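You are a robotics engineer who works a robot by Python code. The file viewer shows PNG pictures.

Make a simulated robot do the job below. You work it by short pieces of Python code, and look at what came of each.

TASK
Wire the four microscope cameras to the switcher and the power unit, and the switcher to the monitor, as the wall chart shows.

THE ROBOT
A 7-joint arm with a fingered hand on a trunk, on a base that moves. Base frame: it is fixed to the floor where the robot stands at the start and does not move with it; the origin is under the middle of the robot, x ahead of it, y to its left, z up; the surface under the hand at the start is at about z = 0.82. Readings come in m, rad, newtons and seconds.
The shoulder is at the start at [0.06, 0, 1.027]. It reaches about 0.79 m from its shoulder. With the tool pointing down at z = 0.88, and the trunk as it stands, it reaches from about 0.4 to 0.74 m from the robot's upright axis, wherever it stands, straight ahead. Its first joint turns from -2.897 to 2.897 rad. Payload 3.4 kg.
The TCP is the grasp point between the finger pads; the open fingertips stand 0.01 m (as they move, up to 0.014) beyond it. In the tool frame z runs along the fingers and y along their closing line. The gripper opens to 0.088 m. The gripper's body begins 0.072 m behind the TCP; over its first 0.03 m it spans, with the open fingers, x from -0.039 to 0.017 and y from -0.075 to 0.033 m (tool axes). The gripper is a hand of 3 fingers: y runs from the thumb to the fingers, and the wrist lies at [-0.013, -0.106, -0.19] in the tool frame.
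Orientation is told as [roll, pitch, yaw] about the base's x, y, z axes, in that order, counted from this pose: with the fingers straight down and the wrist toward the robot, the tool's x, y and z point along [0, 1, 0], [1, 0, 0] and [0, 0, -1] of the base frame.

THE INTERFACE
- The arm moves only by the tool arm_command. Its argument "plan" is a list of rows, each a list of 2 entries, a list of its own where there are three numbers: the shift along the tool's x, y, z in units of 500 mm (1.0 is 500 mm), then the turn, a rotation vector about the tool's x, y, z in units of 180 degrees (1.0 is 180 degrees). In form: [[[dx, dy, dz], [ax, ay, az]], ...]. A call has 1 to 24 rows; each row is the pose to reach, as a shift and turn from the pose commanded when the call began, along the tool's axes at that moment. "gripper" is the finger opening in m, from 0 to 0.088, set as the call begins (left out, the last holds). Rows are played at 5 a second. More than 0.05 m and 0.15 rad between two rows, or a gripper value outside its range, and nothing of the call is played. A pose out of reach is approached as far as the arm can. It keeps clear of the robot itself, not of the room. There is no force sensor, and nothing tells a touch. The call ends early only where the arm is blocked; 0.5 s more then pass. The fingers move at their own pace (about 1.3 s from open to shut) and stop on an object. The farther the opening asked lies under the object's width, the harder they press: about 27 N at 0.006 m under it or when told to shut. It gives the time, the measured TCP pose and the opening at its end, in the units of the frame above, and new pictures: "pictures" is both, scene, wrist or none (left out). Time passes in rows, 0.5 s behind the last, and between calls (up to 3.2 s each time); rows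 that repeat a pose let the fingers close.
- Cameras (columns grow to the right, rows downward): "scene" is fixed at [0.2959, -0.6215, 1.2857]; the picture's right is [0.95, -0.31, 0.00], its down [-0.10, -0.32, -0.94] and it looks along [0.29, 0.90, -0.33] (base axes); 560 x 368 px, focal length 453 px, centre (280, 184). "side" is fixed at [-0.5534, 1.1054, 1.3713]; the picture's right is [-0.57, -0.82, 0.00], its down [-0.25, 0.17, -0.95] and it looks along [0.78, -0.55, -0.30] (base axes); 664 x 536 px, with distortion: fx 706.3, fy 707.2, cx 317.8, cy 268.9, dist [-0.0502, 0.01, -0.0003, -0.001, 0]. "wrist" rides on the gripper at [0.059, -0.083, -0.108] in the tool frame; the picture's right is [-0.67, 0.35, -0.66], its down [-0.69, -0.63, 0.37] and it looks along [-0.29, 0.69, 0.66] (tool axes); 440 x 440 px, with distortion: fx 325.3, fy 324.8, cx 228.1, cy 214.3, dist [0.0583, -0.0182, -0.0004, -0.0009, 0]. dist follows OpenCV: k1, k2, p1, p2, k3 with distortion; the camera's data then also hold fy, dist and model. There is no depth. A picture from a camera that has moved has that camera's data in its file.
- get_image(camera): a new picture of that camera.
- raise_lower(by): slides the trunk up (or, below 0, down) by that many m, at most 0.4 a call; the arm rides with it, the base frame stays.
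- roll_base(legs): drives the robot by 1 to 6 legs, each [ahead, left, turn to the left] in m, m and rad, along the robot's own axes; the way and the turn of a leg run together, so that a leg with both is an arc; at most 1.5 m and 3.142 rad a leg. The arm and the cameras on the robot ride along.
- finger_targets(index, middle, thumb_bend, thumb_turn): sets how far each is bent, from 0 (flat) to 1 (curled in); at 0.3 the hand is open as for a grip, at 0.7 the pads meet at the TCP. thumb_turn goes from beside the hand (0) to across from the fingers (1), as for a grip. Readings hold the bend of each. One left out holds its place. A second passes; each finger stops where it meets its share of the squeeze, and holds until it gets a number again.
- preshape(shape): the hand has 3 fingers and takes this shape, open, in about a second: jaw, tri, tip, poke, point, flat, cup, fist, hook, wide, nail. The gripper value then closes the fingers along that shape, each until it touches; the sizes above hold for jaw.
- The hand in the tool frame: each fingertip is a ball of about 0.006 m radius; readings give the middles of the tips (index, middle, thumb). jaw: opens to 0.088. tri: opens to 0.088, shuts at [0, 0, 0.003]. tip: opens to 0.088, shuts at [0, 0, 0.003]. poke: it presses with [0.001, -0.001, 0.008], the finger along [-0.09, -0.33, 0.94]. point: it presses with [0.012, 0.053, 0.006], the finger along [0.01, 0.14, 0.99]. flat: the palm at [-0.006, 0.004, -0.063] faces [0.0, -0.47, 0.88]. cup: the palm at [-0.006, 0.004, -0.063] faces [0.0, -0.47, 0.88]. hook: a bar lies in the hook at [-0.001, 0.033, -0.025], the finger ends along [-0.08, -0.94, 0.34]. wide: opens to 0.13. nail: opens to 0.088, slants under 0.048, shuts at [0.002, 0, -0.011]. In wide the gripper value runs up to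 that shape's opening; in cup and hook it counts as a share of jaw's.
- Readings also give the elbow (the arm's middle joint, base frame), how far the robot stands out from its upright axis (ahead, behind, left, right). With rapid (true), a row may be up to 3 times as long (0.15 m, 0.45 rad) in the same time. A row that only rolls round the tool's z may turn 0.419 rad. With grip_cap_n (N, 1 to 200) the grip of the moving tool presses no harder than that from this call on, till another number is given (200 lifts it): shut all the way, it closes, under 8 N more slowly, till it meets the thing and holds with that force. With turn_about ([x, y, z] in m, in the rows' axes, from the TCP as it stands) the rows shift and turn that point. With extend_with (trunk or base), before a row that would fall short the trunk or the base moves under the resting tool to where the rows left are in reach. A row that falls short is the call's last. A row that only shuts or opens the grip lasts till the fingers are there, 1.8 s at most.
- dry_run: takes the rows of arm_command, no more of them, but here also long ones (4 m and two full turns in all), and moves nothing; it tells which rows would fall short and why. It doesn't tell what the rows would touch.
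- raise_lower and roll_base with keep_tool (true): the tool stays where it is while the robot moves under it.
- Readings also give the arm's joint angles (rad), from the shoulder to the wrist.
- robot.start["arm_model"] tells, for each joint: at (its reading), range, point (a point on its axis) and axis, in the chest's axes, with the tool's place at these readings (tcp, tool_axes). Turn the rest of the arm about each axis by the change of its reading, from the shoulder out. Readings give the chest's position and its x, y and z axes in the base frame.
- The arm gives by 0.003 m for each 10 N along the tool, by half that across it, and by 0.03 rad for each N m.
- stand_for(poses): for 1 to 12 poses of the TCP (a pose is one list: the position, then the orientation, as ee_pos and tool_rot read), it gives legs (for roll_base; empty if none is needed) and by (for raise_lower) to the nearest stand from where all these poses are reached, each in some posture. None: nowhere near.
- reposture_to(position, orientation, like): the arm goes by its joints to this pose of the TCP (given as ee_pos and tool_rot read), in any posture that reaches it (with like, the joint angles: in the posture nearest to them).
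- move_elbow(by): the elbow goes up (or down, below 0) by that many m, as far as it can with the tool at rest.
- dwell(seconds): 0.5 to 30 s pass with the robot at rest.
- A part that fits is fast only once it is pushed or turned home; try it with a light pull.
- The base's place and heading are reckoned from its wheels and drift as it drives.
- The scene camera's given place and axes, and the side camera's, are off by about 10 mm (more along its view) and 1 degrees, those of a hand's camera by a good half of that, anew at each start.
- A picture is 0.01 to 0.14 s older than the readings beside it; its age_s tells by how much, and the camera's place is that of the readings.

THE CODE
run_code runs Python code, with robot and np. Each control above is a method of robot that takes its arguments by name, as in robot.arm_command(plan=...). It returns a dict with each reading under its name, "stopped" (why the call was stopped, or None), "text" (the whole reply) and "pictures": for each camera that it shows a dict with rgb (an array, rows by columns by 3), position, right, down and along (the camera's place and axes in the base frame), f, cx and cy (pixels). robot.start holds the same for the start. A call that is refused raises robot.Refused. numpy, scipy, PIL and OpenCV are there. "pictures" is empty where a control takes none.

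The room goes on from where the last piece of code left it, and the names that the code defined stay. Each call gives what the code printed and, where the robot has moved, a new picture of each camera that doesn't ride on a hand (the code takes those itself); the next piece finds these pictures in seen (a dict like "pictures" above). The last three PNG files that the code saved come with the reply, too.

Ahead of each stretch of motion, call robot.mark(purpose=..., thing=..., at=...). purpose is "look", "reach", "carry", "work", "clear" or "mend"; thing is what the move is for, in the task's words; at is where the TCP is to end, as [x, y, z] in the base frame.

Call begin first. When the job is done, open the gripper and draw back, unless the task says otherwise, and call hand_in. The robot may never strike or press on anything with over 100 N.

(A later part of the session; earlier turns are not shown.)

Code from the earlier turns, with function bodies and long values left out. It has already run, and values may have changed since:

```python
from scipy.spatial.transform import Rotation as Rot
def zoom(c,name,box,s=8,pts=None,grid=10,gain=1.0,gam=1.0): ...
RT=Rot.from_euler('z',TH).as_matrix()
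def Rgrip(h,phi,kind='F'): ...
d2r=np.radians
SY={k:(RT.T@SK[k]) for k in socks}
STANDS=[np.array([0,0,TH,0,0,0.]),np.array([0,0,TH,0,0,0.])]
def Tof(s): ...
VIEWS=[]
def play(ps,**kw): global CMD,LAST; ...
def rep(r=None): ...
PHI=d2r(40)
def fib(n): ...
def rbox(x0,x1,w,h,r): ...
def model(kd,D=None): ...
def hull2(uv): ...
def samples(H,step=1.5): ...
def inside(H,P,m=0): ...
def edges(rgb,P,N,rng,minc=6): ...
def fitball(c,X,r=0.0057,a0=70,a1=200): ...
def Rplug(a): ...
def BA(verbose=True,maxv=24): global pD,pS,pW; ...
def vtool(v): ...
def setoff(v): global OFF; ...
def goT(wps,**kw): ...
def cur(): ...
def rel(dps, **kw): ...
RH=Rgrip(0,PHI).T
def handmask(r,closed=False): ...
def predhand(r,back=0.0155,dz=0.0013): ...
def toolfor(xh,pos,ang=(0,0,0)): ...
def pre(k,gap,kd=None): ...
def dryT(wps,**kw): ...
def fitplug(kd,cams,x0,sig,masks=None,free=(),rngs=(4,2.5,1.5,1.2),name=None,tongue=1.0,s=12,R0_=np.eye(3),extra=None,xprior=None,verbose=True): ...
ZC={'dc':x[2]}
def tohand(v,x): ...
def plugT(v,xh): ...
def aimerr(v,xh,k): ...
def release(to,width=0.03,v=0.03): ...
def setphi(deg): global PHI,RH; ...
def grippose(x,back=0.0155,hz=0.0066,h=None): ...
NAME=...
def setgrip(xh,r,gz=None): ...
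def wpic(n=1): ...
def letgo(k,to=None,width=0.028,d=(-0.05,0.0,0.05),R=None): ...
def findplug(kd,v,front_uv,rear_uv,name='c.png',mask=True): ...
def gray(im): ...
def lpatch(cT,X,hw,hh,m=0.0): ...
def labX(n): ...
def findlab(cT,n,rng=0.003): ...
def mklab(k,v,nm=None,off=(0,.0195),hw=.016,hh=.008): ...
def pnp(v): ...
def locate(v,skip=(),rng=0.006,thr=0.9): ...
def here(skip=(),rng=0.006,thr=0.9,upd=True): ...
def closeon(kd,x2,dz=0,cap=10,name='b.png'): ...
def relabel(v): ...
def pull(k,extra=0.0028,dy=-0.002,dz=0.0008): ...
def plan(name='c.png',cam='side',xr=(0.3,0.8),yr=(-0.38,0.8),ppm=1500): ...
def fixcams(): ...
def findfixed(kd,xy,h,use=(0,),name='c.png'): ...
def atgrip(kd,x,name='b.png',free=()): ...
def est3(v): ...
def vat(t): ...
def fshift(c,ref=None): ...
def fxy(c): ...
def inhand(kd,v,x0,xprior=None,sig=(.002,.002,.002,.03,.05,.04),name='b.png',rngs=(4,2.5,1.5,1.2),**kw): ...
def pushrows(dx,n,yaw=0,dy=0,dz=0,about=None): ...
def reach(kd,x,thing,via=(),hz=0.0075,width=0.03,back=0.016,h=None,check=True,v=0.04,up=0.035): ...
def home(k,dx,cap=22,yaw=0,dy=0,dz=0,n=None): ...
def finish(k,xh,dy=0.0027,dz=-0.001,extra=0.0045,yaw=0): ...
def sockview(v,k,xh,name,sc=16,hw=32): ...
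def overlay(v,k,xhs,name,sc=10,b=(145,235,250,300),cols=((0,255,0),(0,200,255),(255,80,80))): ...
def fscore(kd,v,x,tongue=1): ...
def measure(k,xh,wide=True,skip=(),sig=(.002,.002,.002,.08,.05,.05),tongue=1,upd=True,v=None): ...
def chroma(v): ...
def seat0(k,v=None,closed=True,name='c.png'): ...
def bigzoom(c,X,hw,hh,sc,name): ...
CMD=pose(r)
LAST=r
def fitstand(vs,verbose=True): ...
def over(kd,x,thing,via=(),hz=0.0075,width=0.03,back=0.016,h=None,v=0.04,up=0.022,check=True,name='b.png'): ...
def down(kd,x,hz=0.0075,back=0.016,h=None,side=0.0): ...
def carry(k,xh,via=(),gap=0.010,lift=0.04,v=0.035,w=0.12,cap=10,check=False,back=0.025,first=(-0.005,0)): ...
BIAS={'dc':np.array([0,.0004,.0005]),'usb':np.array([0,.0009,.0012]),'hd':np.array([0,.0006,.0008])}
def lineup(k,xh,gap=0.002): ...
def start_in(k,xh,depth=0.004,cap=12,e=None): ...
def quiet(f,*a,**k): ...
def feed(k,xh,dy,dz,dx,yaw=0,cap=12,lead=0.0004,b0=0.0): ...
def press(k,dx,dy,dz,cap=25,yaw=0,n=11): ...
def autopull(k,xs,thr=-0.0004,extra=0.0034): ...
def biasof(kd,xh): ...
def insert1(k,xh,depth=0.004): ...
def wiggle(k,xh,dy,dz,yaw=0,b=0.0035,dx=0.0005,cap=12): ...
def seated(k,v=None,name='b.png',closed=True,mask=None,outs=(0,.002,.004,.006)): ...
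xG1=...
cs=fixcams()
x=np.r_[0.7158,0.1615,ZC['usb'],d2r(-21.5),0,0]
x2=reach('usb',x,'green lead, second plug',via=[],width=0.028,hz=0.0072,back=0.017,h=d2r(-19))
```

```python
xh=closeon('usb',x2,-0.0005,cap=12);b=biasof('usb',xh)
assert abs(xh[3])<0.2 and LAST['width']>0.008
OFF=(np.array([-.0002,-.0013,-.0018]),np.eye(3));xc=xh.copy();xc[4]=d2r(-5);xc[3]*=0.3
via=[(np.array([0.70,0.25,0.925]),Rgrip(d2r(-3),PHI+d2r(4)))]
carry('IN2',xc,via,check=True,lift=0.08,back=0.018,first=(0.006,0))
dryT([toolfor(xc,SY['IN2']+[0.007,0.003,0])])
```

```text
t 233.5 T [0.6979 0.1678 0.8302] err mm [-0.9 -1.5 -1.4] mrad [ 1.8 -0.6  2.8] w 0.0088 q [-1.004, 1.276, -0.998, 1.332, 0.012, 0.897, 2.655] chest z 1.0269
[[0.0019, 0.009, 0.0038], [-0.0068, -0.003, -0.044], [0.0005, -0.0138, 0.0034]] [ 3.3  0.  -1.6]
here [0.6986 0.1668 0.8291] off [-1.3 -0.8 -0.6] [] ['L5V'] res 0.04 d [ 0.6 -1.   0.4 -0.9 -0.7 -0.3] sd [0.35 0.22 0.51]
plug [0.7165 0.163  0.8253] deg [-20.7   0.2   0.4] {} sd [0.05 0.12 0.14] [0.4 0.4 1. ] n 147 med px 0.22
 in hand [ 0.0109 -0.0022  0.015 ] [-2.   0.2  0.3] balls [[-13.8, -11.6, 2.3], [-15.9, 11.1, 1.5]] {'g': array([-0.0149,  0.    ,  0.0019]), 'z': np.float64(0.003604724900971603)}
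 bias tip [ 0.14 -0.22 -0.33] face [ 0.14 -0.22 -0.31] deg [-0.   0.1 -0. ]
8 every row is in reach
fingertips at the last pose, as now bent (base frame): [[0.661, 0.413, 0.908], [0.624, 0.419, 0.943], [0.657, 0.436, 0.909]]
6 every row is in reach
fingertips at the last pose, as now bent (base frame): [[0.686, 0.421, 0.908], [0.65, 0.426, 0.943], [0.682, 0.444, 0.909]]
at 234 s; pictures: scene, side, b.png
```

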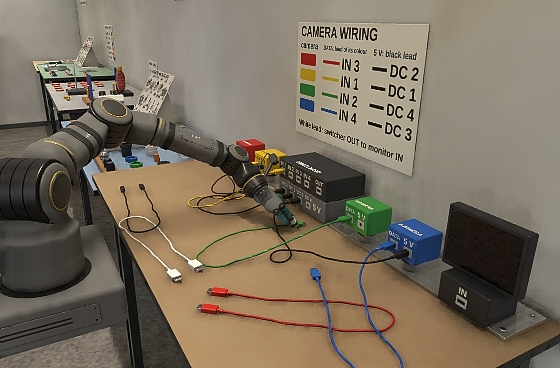

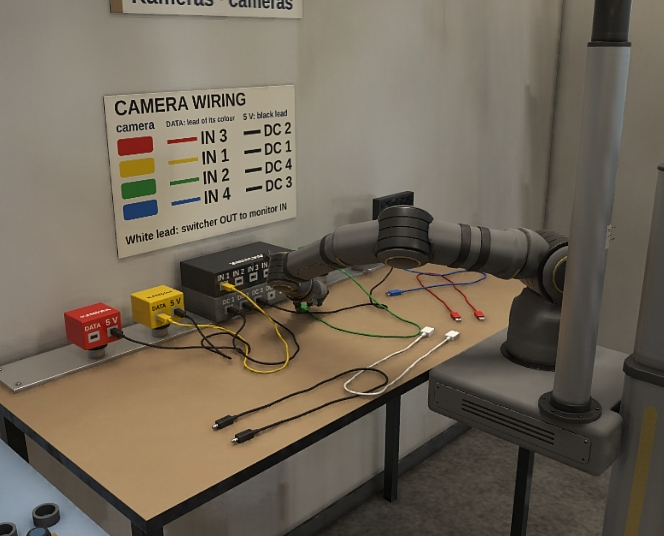

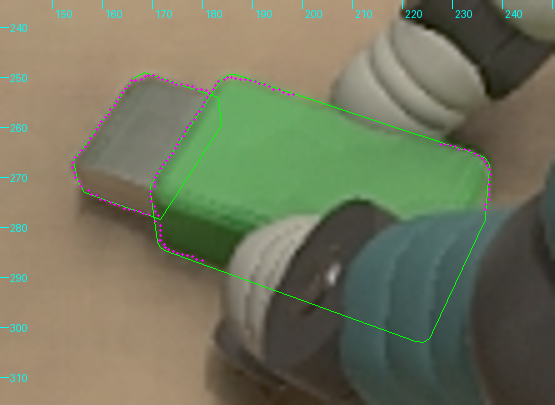

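```python
r=carry('IN2',xc,via,lift=0.08,back=0.018,first=(0.006,0),cap=12,v=0.03)
xh=measure('IN2',xc)
```

```text
t 235.9 T [0.7237 0.2959 0.9111] err mm [ 0.2 -1.  -1.2] mrad [-1.9  1.7  1.8] w 0.0087 q [-1.038, 1.14, -0.956, 1.086, -0.045, 1.021, 2.368] chest z 1.0269
[[0.0005, 0.0089, 0.0042], [-0.0071, -0.0013, -0.0488], [-0.0001, -0.0135, 0.0018]] [5.2 0.  3.5]
here [0.7232 0.2952 0.9103] off [-0.2 -1.8 -2. ] ['IN2', 'IN3', 'IN4', 'OUT', 'DC4'] ['LIN1', 'LIN2', 'LIN3', 'LIN4', 'LOUT', 'LDC3', 'LDC4', 'L5V'] res 0.34 d [-1.   0.4 -1.1  0.7  0.5  0.8] sd [0.18 0.15 0.19]
 scores [0.42 0.61 0.61]
plug [ 0.0121 -0.0023  0.0144] deg [ 0.2 -5.1  0.1] {} sd [0.11 0.19 0.26] [0.5 0.6 1.6] n 141 med px 0.16
 balls in plug [[-15.5, -11.1, 1.2], [-17.3, 11.3, 2.7]] y img -2.25 read -2.30 [0.97 0.96] prior res [0.06]
 tip - socket mm [-9.43 -0.12  0.97] plug deg [ 1.1 -0.1 -0.3]
at 237 s; pictures: scene, side, b.png, a.png
```

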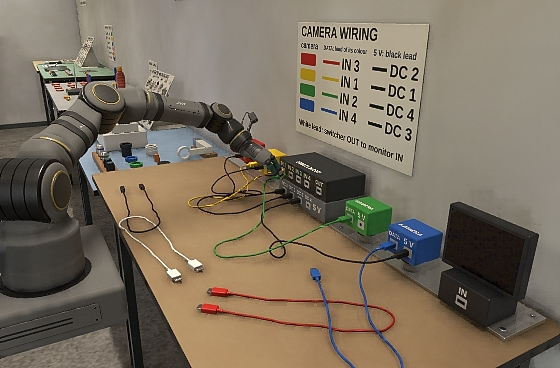

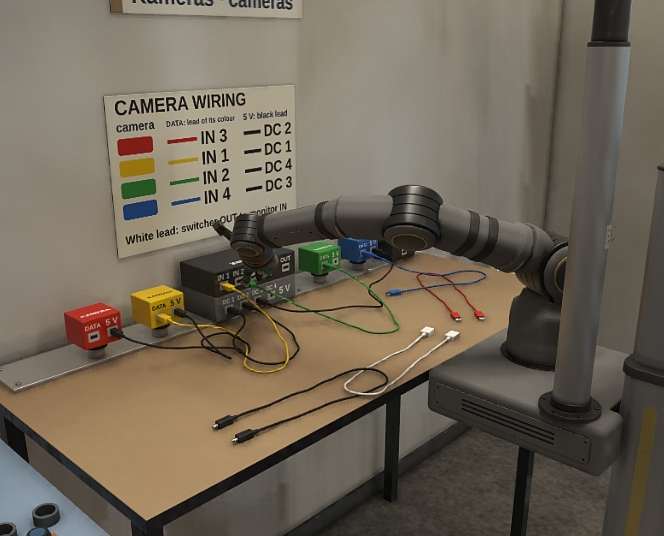

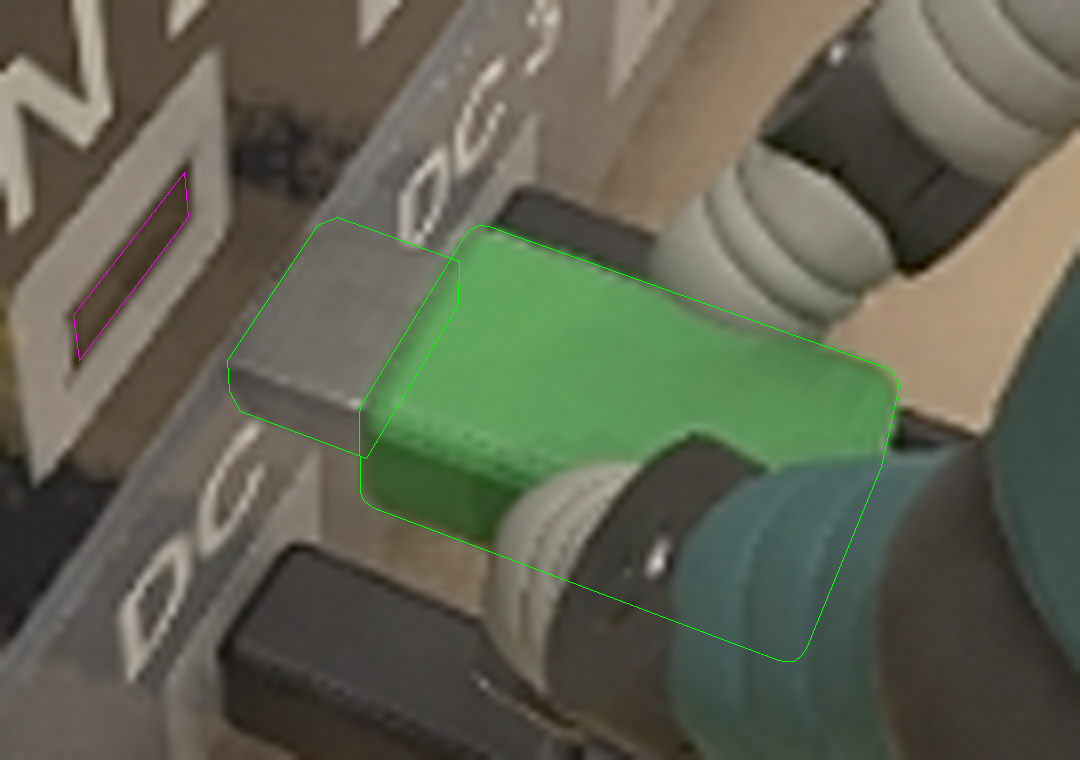

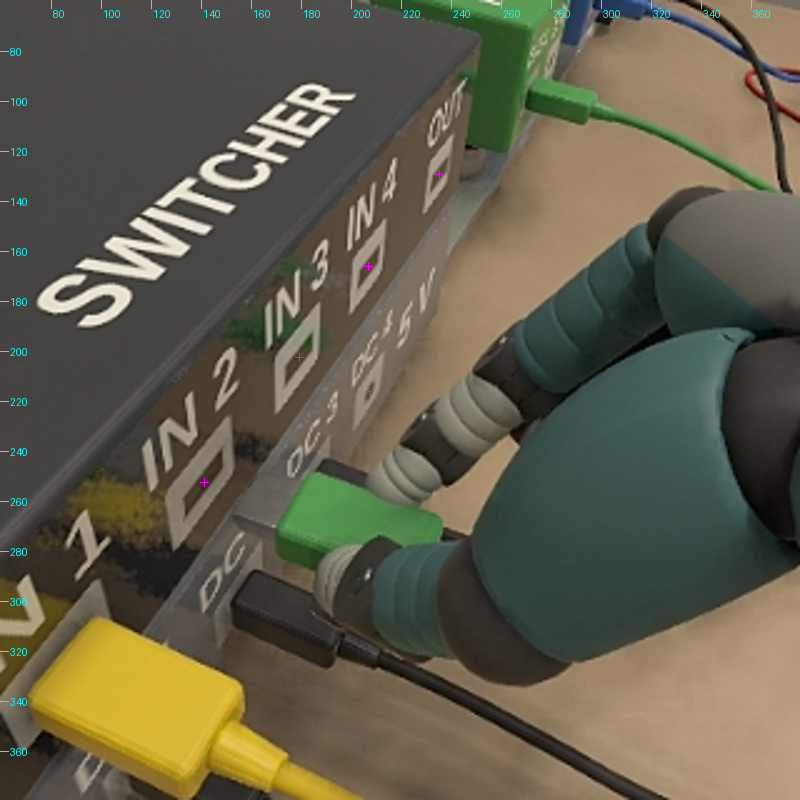

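```python
BIAS['usb']=np.array([0,-0.0003,-0.0003]);xh=insert1('IN2',xh);sockview(VIEWS[-1],'IN2',None,'c.png',sc=14)
```

```text
t 238.8 T [0.7307 0.2965 0.9082] err mm [-0.2 -0.8 -2.9] mrad [0.3 0.5 5.4] w 0.0087 q [-0.993, 1.169, -0.944, 1.011, -0.031, 1.059, 2.37] chest z 1.0269
[[0.0005, 0.0089, 0.0042], [-0.0068, -0.0021, -0.0498], [0.001, -0.0126, 0.0027]]
here [0.7307 0.2954 0.9086] off [-0.2 -1.9 -2.5] ['IN3', 'IN4', 'OUT', 'DC4'] ['LIN1', 'LIN2', 'LIN3', 'LIN4', 'LOUT', 'LDC3', 'LDC4', 'L5V'] res 0.18 d [-0.1  0.8 -1.4  0.6  1.   0.5] sd [0.16 0.15 0.18]
 scores [0.4  0.64 0.63]
plug [ 0.0136 -0.0019  0.0138] deg [-1.  -8.9  1.4] {} sd [0.11 0.17 0.25] [0.5 0.6 1. ] n 144 med px 0.22
 balls in plug [[-16.0, -11.0, 1.2], [-16.8, 10.5, 2.2]] y img -2.36 read -1.85 [0.96 0.97] prior res [0.01]
 tip - socket mm [-1.21 -0.98  1.12] plug deg [-1.2 -3.8  1.5]
 tip - socket mm [-1.21 -0.98  1.12] plug deg [-1.2 -3.8  1.5]
 tip - socket mm [-1.98 -0.35 -0.79] plug deg [0.1 0.1 0.3]
NOT STARTED
at 240 s; pictures: scene, side, b.png, a.png, c.png
```

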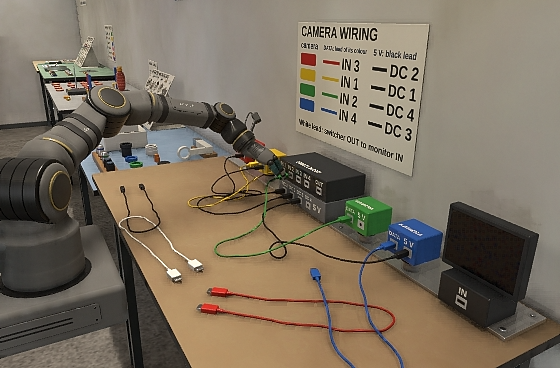

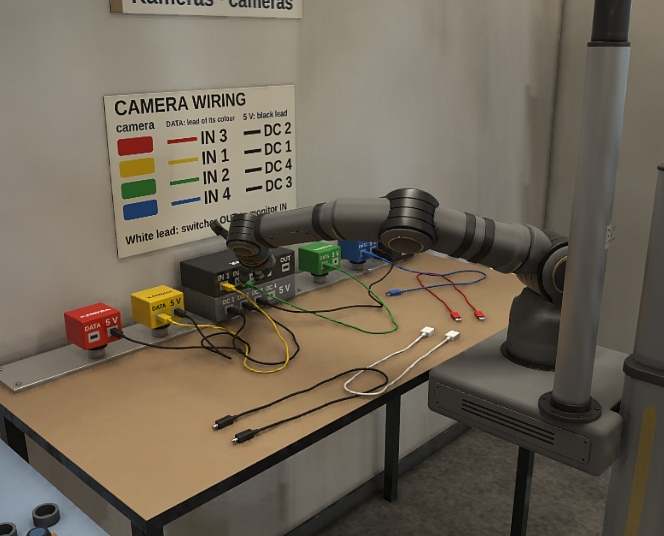

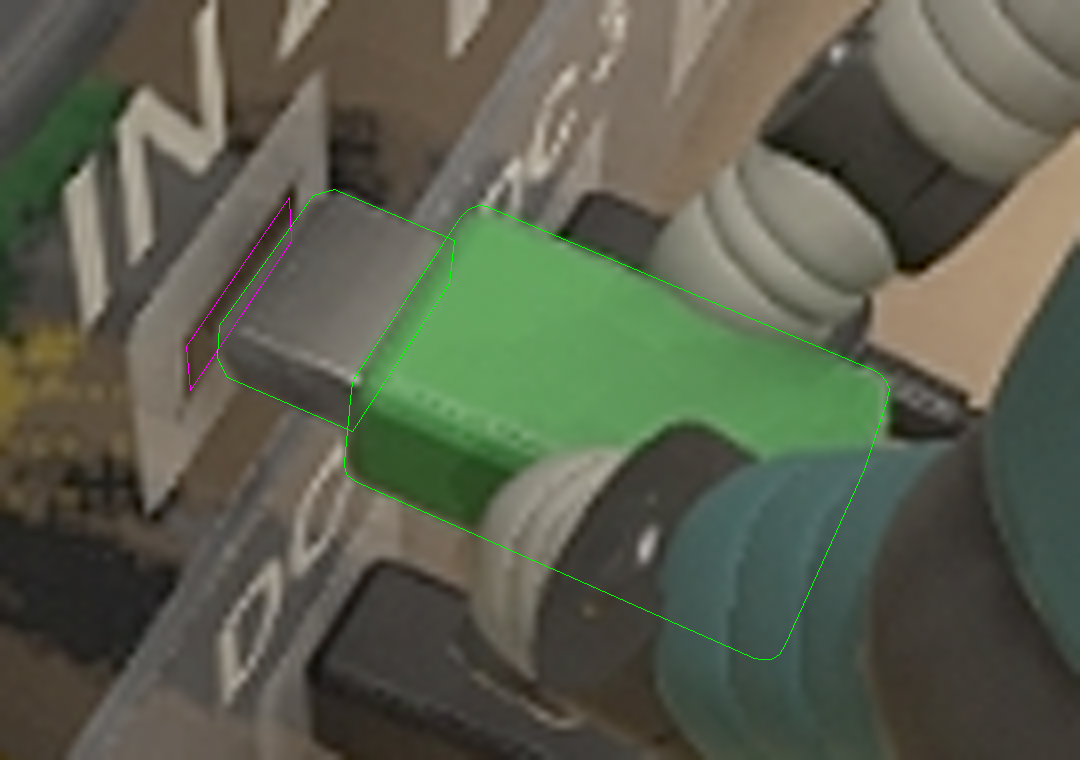

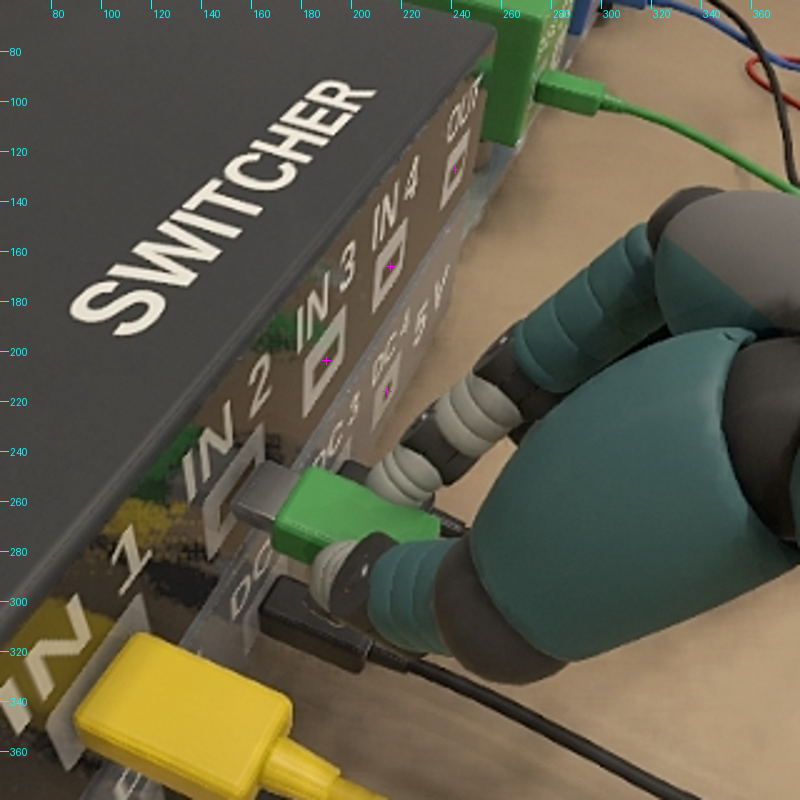

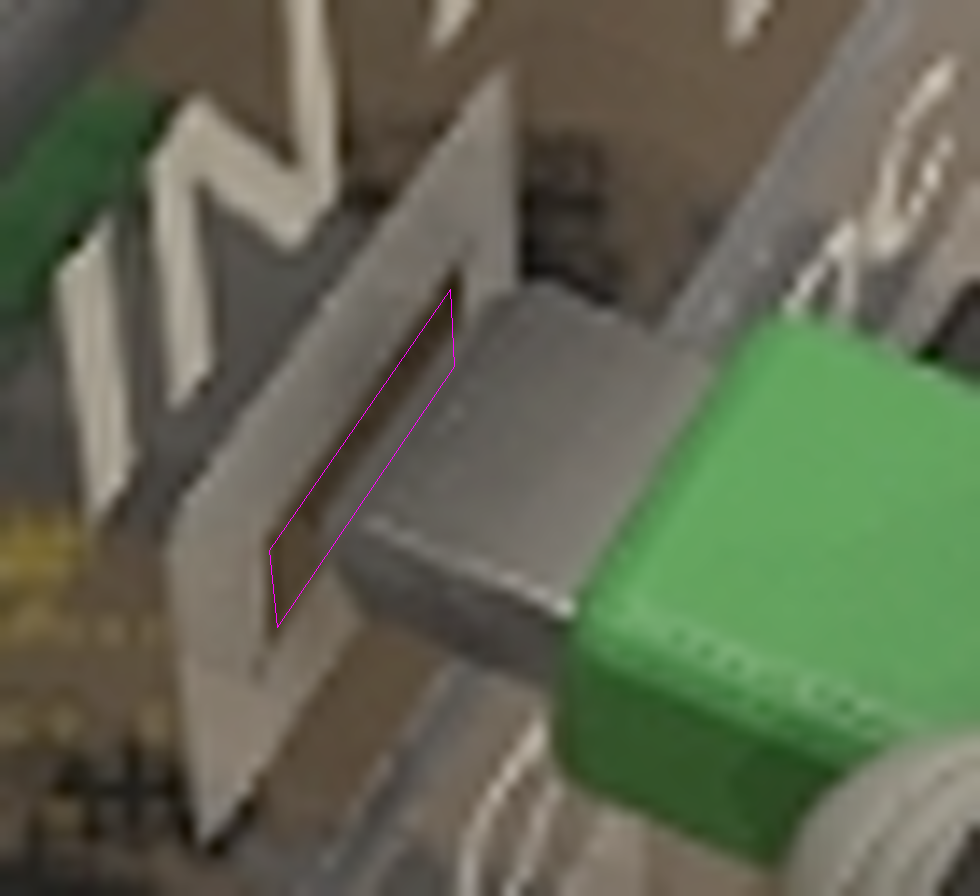

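```python
xh=measure('IN2',xh,sig=(.001,.001,.001,.02,.02,.02));e=aimerr(VIEWS[-1],xh,'IN2')-BIAS['usb']
assert np.hypot(e[1],e[2])<0.003
xh=feed('IN2',xh,-e[1],-e[2],0.004-e[0],b0=-0.0002);sockview(VIEWS[-1],'IN2',None,'c.png',sc=14)
```

```text
here [0.7306 0.2954 0.9086] off [-0.2 -1.9 -2.5] ['IN3', 'IN4', 'OUT', 'DC4'] ['LIN1', 'LIN2', 'LIN3', 'LIN4', 'LOUT', 'LDC3', 'LDC4', 'L5V'] res 0.19 d [-0.1  0.7 -1.4  0.7  0.9  0.5] sd [0.16 0.15 0.18]
 scores [0.61 0.64 0.61]
plug [ 0.014  -0.0018  0.0137] deg [ -0.9 -12.4   1.4] {} sd [0.11 0.18 0.26] [0.5 0.7 1. ] n 145 med px 0.21
 balls in plug [[-16.2, -10.9, 1.8], [-16.9, 10.6, 2.9]] y img -2.06 read -1.85 [0.96 0.96] prior res [-0.01]
 tip - socket mm [-1.03 -1.05  2.06] plug deg [-1.1 -7.3  1.5]
 tip - socket mm [-1.03 -1.05  2.06] plug deg [-1.1 -7.3  1.5]
t 248.8 T [0.7343 0.2984 0.9065] err mm [-1.6 -0.  -2. ] mrad [-0.7  3.5  0.4] w 0.0075 q [-0.969, 1.192, -0.937, 0.958, -0.026, 1.084, 2.372] chest z 1.026
[[-0.0001, 0.0088, 0.0042], [-0.0068, -0.0021, -0.0498], [0.0001, -0.0129, 0.0027]]
here [0.734  0.2967 0.906 ] off [-0.2 -1.9 -2.5] ['IN3', 'IN4', 'OUT', 'DC4'] ['LIN1', 'LIN2', 'LIN3', 'LIN4', 'LDC3', 'LDC4', 'L5V'] res 0.23 d [ 1.1  0.  -0.4 -0.4 -0.7  0.4] sd [0.16 0.14 0.18]
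 scores [0.51 0.71 0.69]
plug [ 0.0134 -0.0016  0.0117] deg [ -1.8 -17.4   1.9] {} sd [0.19 0.27 0.39] [0.8 1.1 2.1] n 91 med px 0.17
 balls in plug [[-15.1, -10.8, 1.4], [-16.2, 10.9, 2.4]] y img -2.13 read -2.05 [0.93 0.96] prior res [0.08]
 tip - socket mm [ 0.5  -0.16  1.44] plug deg [ -2.3 -12.1   1.7]
 give [-1.7  0.2  0. ]
at 249 s; pictures: scene, side, b.png, a.png, c.png
```

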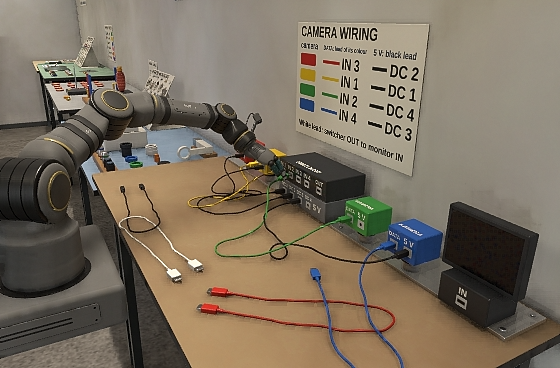

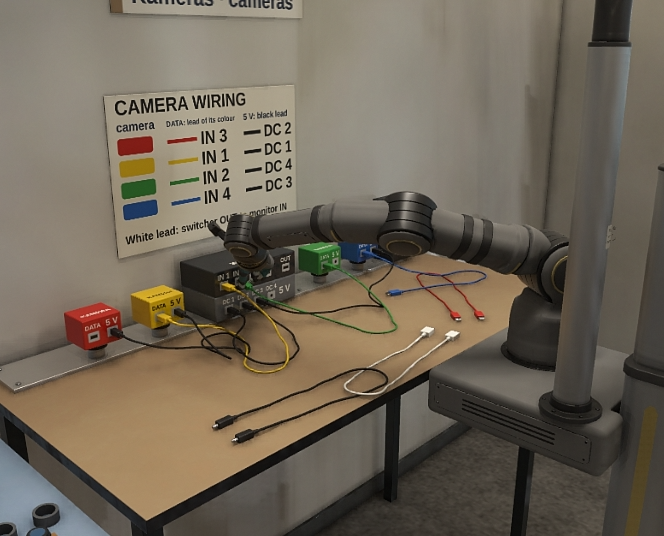

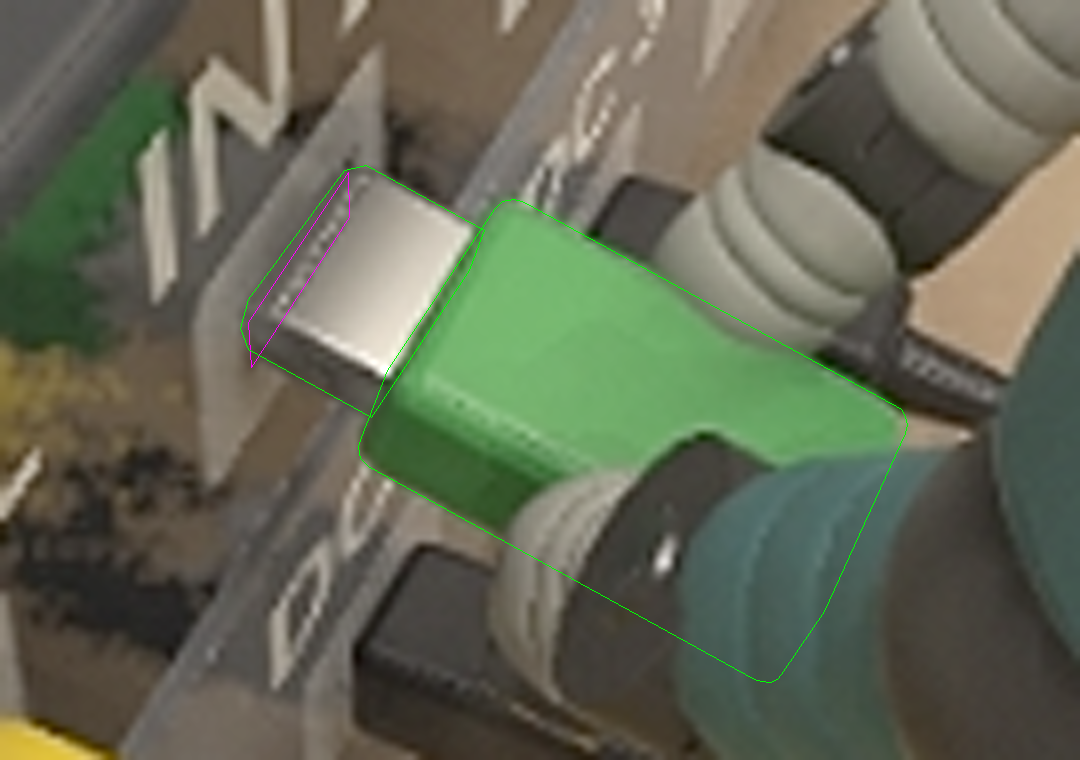

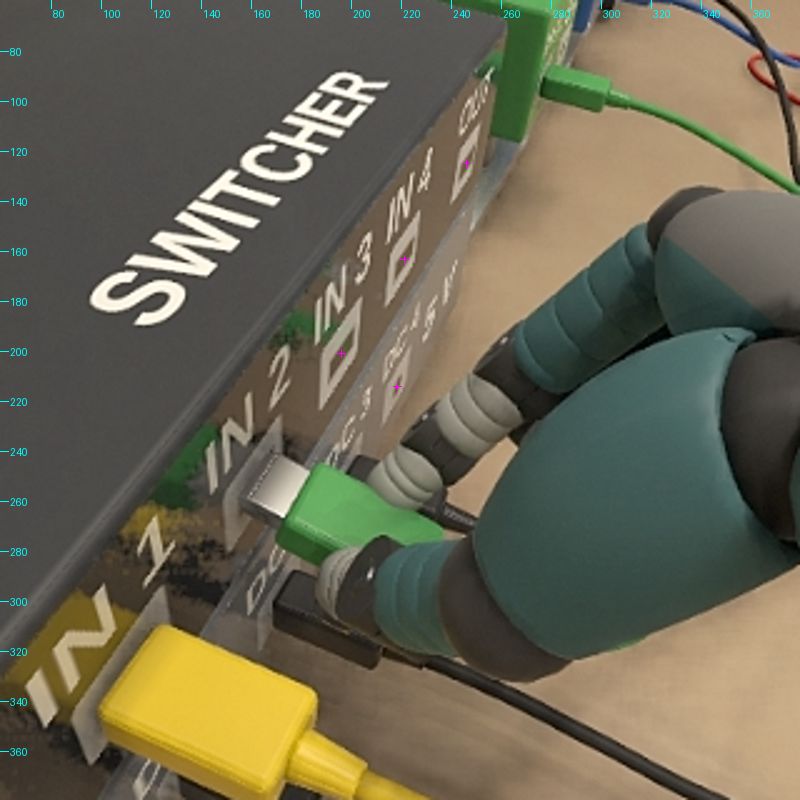

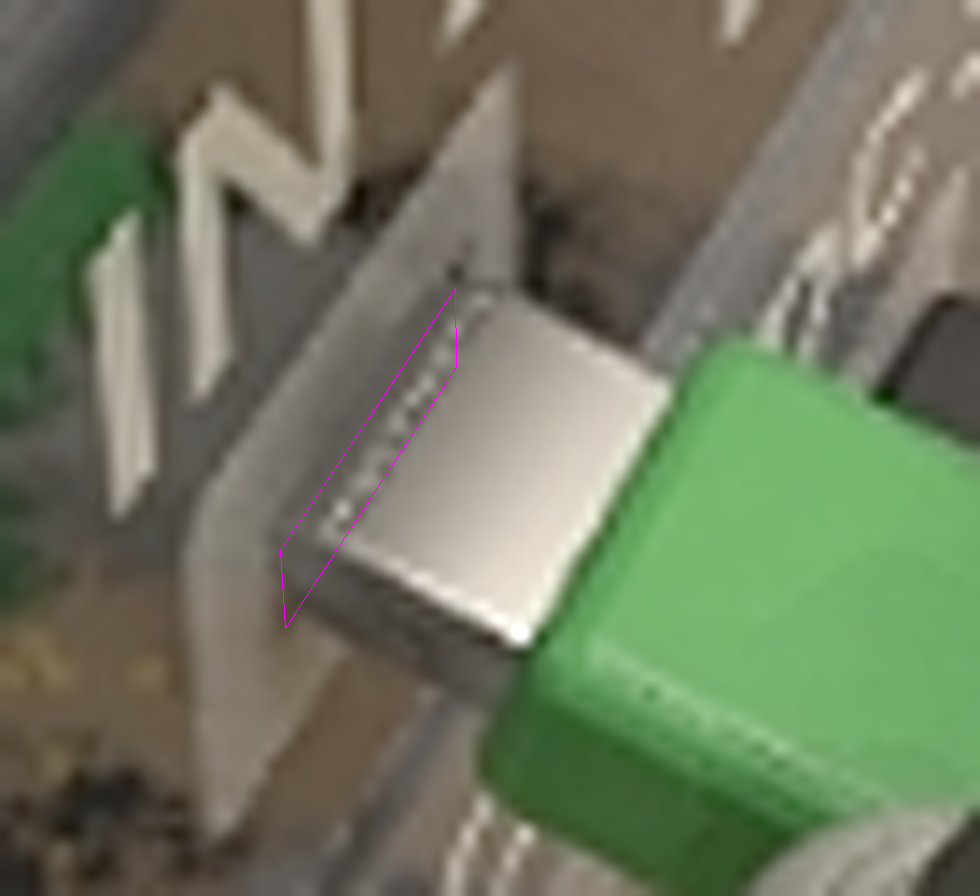

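```python
robot.mark(purpose='mend',thing='level the plug: '+NAME['IN2'],at=(CMD[0]+RT@np.array([0,0,0.0065])).tolist())
r=rel([(0,0,0.002),(-0.0001,0,0.0045),(-0.0002,0,0.0065)],grip_cap_n=12);print(r['fingertips'])
x_=xh.copy();x_[4]=d2r(-3);x_[:3]=np.array([0.0111,-0.0017,0.0145])
xh=measure('IN2',x_,skip=('IN2',),tongue=0,upd=False,sig=(.003,.002,.003,.06,.15,.04));print(' give',((vtool(VIEWS[-1])[0]-cur()[0])*1e3).round(1));sockview(VIEWS[-1],'IN2',None,'c.png',sc=14)
```

```text
t 249.8 T [0.7345 0.2979 0.9132] err mm [-1.2 -0.5 -1.8] mrad [-0.7  3.5 -1.6] w 0.0075 q [-0.967, 1.182, -0.939, 0.951, -0.028, 1.096, 2.363] chest z 1.0261
[[-0.0001, 0.0088, 0.0042], [-0.0068, -0.0021, -0.0498], [0.0001, -0.0129, 0.0027]]
here [0.734  0.297  0.9128] off [-0.2 -1.9 -2.5] ['IN3', 'IN4', 'OUT', 'DC4'] ['LIN1', 'LIN2', 'LIN3', 'LIN4', 'LDC4', 'L5V'] res 0.19 d [ 0.6 -0.5 -0.7 -0.7 -1.   0.6] sd [0.17 0.16 0.19]
 scores [0.65 0.63 0.55]
plug [ 0.0108 -0.002   0.0139] deg [-0.8 -3.6  3.4] {} sd [0.21 0.26 0.35] [0.9 1.2 1.7] n 84 med px 0.2
 balls in plug [[-14.4, -10.9, 1.4], [-15.5, 10.8, 1.5]] y img -2.13 read -2.05 [0.93 0.97] prior res [-0.02]
 tip - socket mm [-0.04  0.69  2.76] plug deg [-1.4  1.7  3.3]
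 give [-1.5  0.5  0.3]
at 250 s; pictures: scene, side, b.png, a.png, c.png
```

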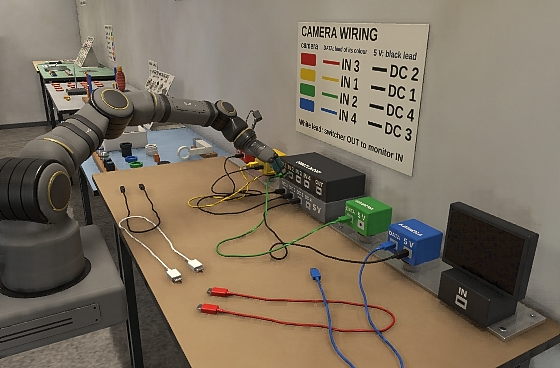

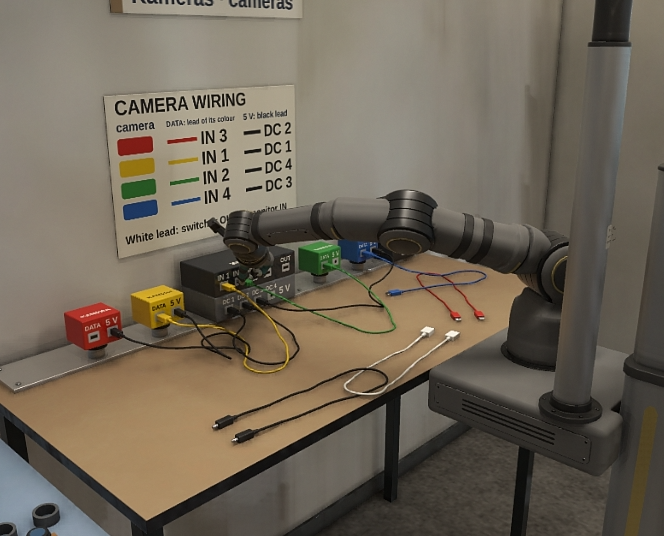

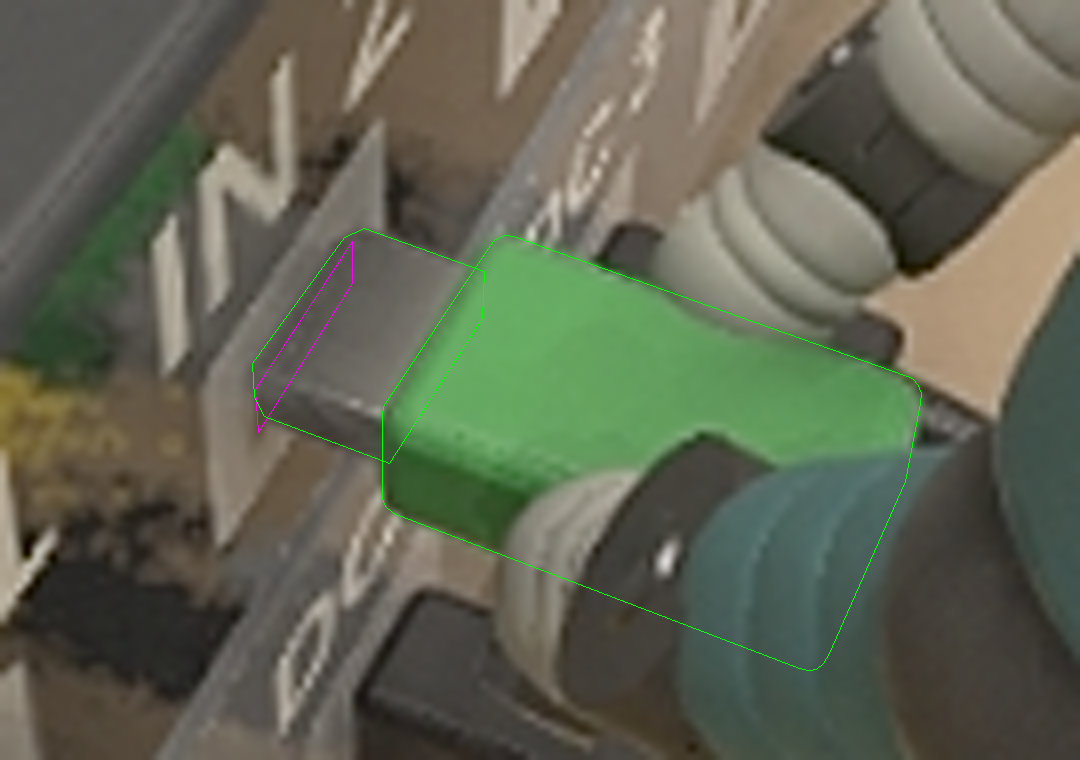

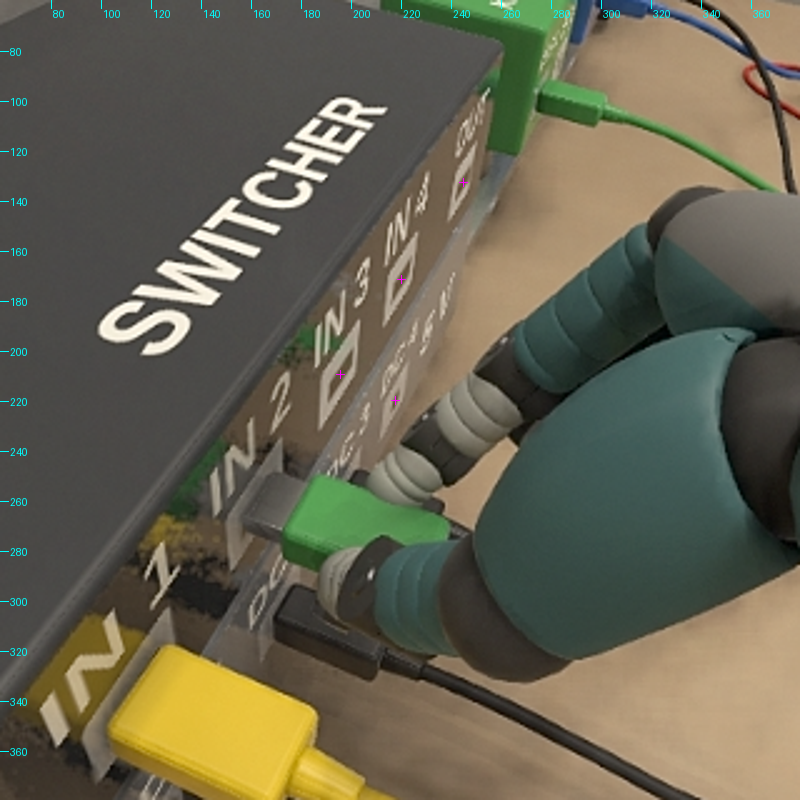

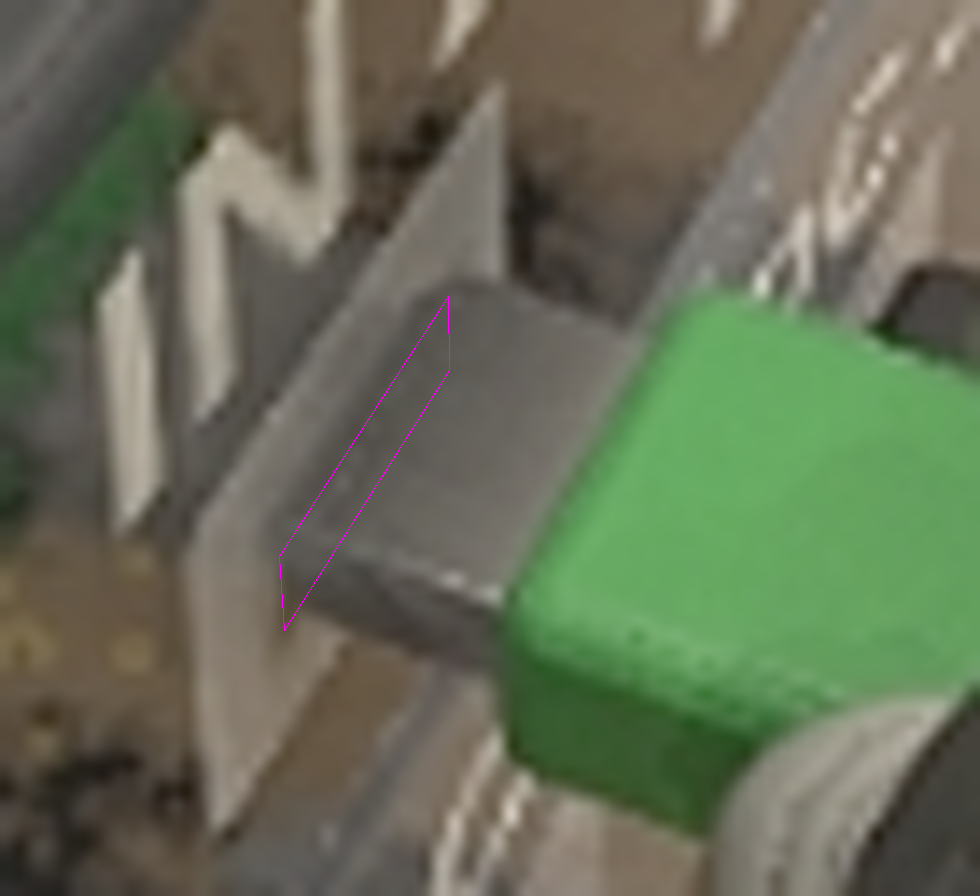

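```python
robot.mark(purpose='work',thing='plug in: '+NAME['IN2'],at=(CMD[0]+RT@np.array([0.012,0.002,-0.003])).tolist())
r=rel([(-0.0035,0,-0.0002),(-0.0037,-0.0002,-0.0021),(-0.002,-0.0002,-0.0022),(-0.0005,-0.0002,-0.0023),(0.0013,0.0,-0.0025)],grip_cap_n=12);print(r['fingertips'])
xh=measure('IN2',xh,skip=('IN2',),tongue=0,upd=False,sig=(.002,.002,.002,.06,.08,.04));print(' give',((vtool(VIEWS[-1])[0]-cur()[0])*1e3).round(1));sockview(VIEWS[-1],'IN2',None,'c.png',sc=14)
```

```text
t 251.4 T [0.7338 0.2984 0.9122] err mm [-3.2 -0.  -0.3] mrad [-0.7  3.5  0.4] w 0.0076 q [-0.965, 1.187, -0.937, 0.951, -0.026, 1.091, 2.365] chest z 1.026
[[-0.0001, 0.0088, 0.0042], [-0.0068, -0.0021, -0.0498], [0.0001, -0.0129, 0.0027]]
here [0.7343 0.2972 0.91  ] off [-0.2 -1.9 -2.5] ['IN3', 'IN4', 'OUT', 'DC4'] ['LIN1', 'LIN2', 'LIN3', 'LIN4', 'LDC4', 'L5V'] res 0.25 d [-1.  -0.2 -0.3  0.3  0.3  0.7] sd [0.16 0.15 0.2 ]
 scores [0.42 0.7  0.7 ]
plug [ 0.0133 -0.0017  0.0107] deg [ -1.8 -19.    3.5] {} sd [0.19 0.25 0.37] [0.7 1.  2. ] n 86 med px 0.19
 balls in plug [[-14.5, -10.9, 1.3], [-15.6, 10.8, 1.7]] y img -2.32 read -2.05 [0.93 0.95] prior res [0.08]
 tip - socket mm [0.15 0.54 6.4 ] plug deg [ -2.2 -13.7   3.4]
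 give [-2.4  0.7  0. ]
at 251 s; pictures: scene, side, b.png, a.png, c.png
```

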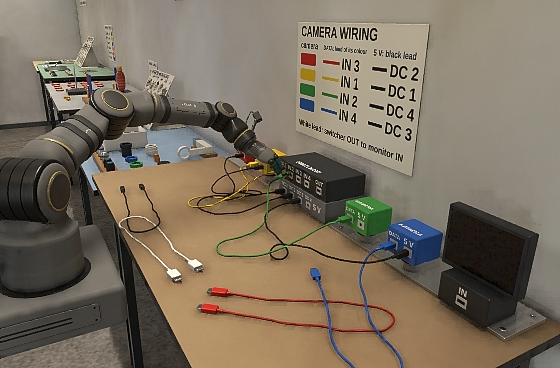

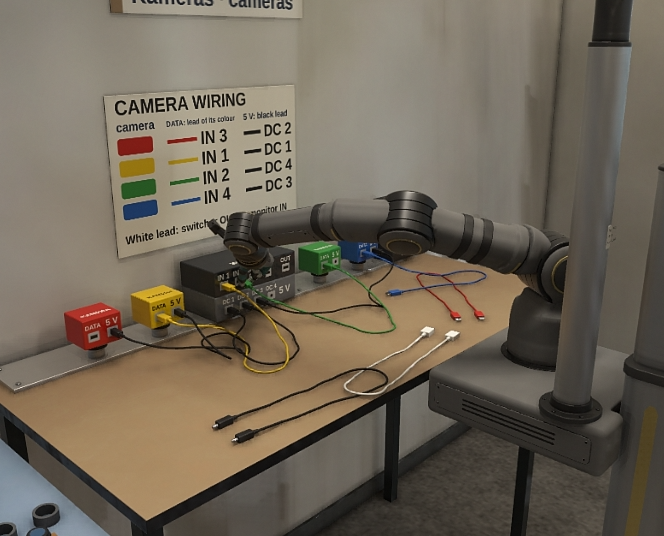

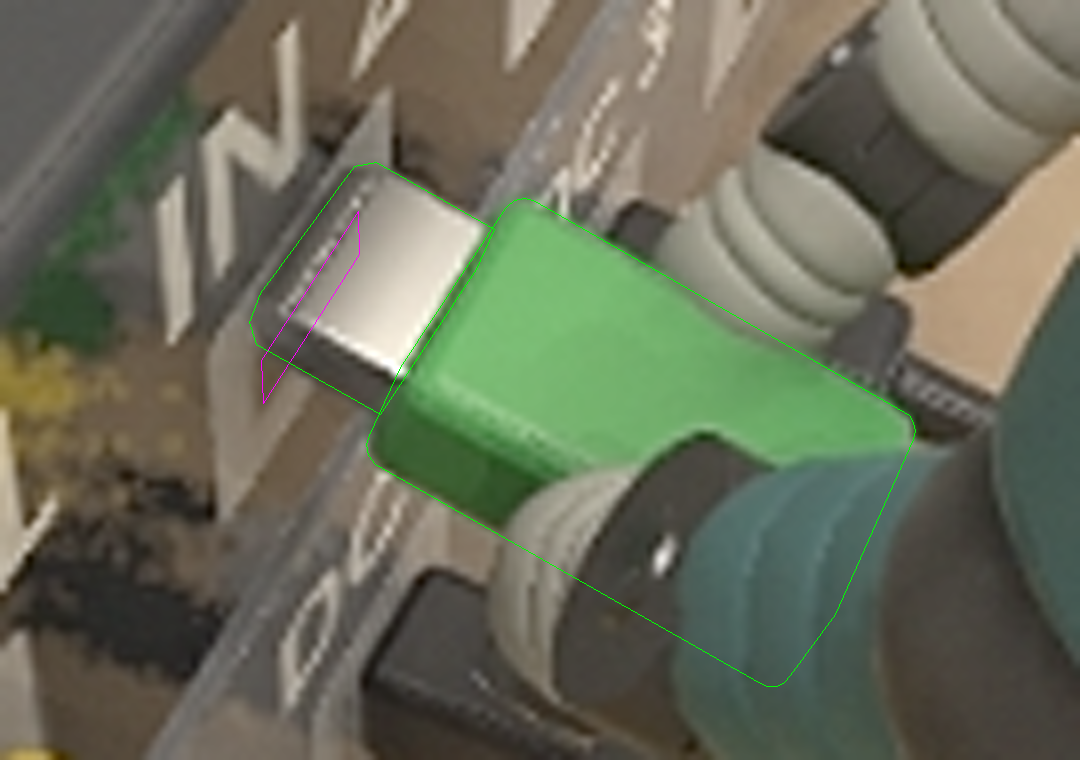

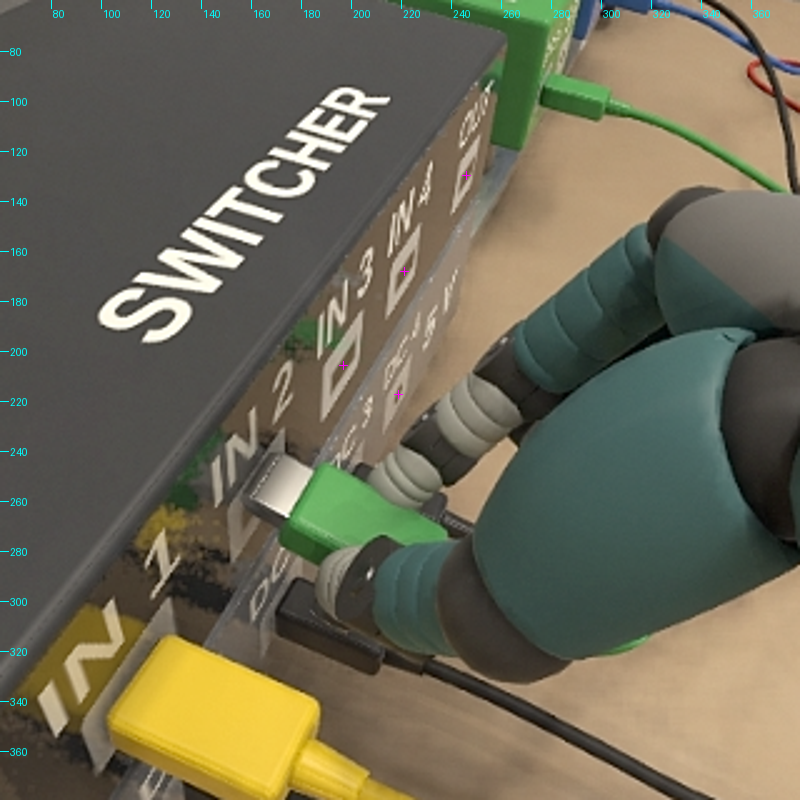

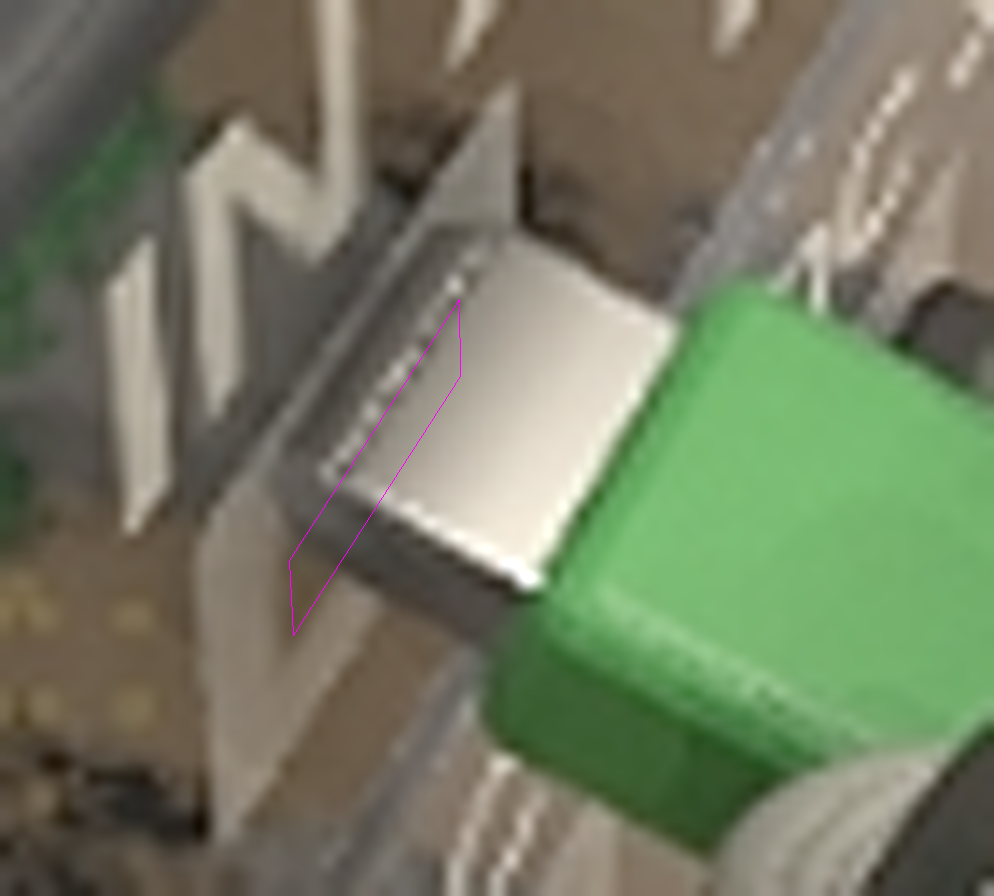

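```python
robot.mark(purpose='mend',thing='line up again: '+NAME['IN2'],at=(CMD[0]+RT@np.array([-0.006,0,-0.006])).tolist())
Rr=Tof(STANDS[-1])[0];pv=CMD[0]+CMD[1]@(xh[:3]+RH@Rplug(xh[3:6])@[0.009,0,0]);ps=[]
for s,d in[(0,(-0.0045,0,-0.0003)),(0.5,(-0.0062,-0.0002,-0.0035)),(1,(-0.0062,-0.0003,-0.0063))]:
    Q=Rr@Rot.from_rotvec([0,d2r(4)*s,0]).as_matrix()@Rr.T;ps.append((pv+Q@(CMD[0]-pv)+Rr@np.array(d),Q@CMD[1]))
r=play(ps,grip_cap_n=20);rep();print(r['fingertips'])
xh=measure('IN2',xh,sig=(.002,.002,.002,.06,.08,.04));t1=VIEWS[-1]['c'].get('time_s')
xh=measure('IN2',xh,sig=(.001,.001,.001,.03,.05,.02));sockview(VIEWS[-1],'IN2',None,'c.png',sc=14)
```

```text
t 252.4 T [0.731  0.2986 0.9053] err mm [ 0.2  0.5 -2.7] mrad [-1.2  0.7  1.4] w 0.0066 q [-0.932, 1.187, -0.908, 0.906, -0.016, 1.15, 2.309] chest z 1.0258
[[0.001, 0.0096, 0.0043], [-0.0068, -0.0021, -0.0498], [0.0022, -0.0131, 0.0026]]
here [0.7307 0.2962 0.9055] off [-0.1 -1.9 -2.5] ['IN3', 'IN4', 'OUT', 'DC4'] ['LIN1', 'LIN2', 'LIN3', 'LIN4', 'LDC3', 'LDC4', 'L5V'] res 0.23 d [-0.4  0.2  0.1  0.3 -0.2 -0.5] sd [0.15 0.14 0.18]
 scores [0.42 0.73 0.73]
plug [ 0.0155 -0.0019  0.0113] deg [  0.3 -18.8   4.9] {} sd [0.11 0.18 0.26] [0.5 0.6 1.3] n 150 med px 0.16
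 balls in plug [[-16.1, -11.3, 1.7], [-15.6, 11.5, 1.7]] y img -1.58 read -1.75 [0.95 0.95] prior res [0.03]
 tip - socket mm [-1.3  -0.01  0.81] plug deg [-0.1 -9.6  4.8]
here [0.7307 0.2962 0.9055] off [-0.1 -1.9 -2.5] ['IN3', 'IN4', 'OUT', 'DC4'] ['LIN1', 'LIN2', 'LIN3', 'LIN4', 'LDC3', 'LDC4', 'L5V'] res 0.24 d [-0.5  0.2  0.1  0.3 -0.2 -0.5] sd [0.15 0.14 0.18]
 scores [0.73 0.72 0.73]
plug [ 0.0155 -0.0019  0.0112] deg [  0.4 -18.8   5.3] {} sd [0.1  0.16 0.23] [0.4 0.6 0.9] n 150 med px 0.16
 balls in plug [[-16.1, -11.3, 1.7], [-15.6, 11.5, 1.6]] y img -1.58 read -1.75 [0.95 0.95] prior res [0.03]
 tip - socket mm [-1.31  0.04  0.87] plug deg [ 0.  -9.7  5.2]
at 252 s; pictures: scene, side, b.png, a.png, c.png
```

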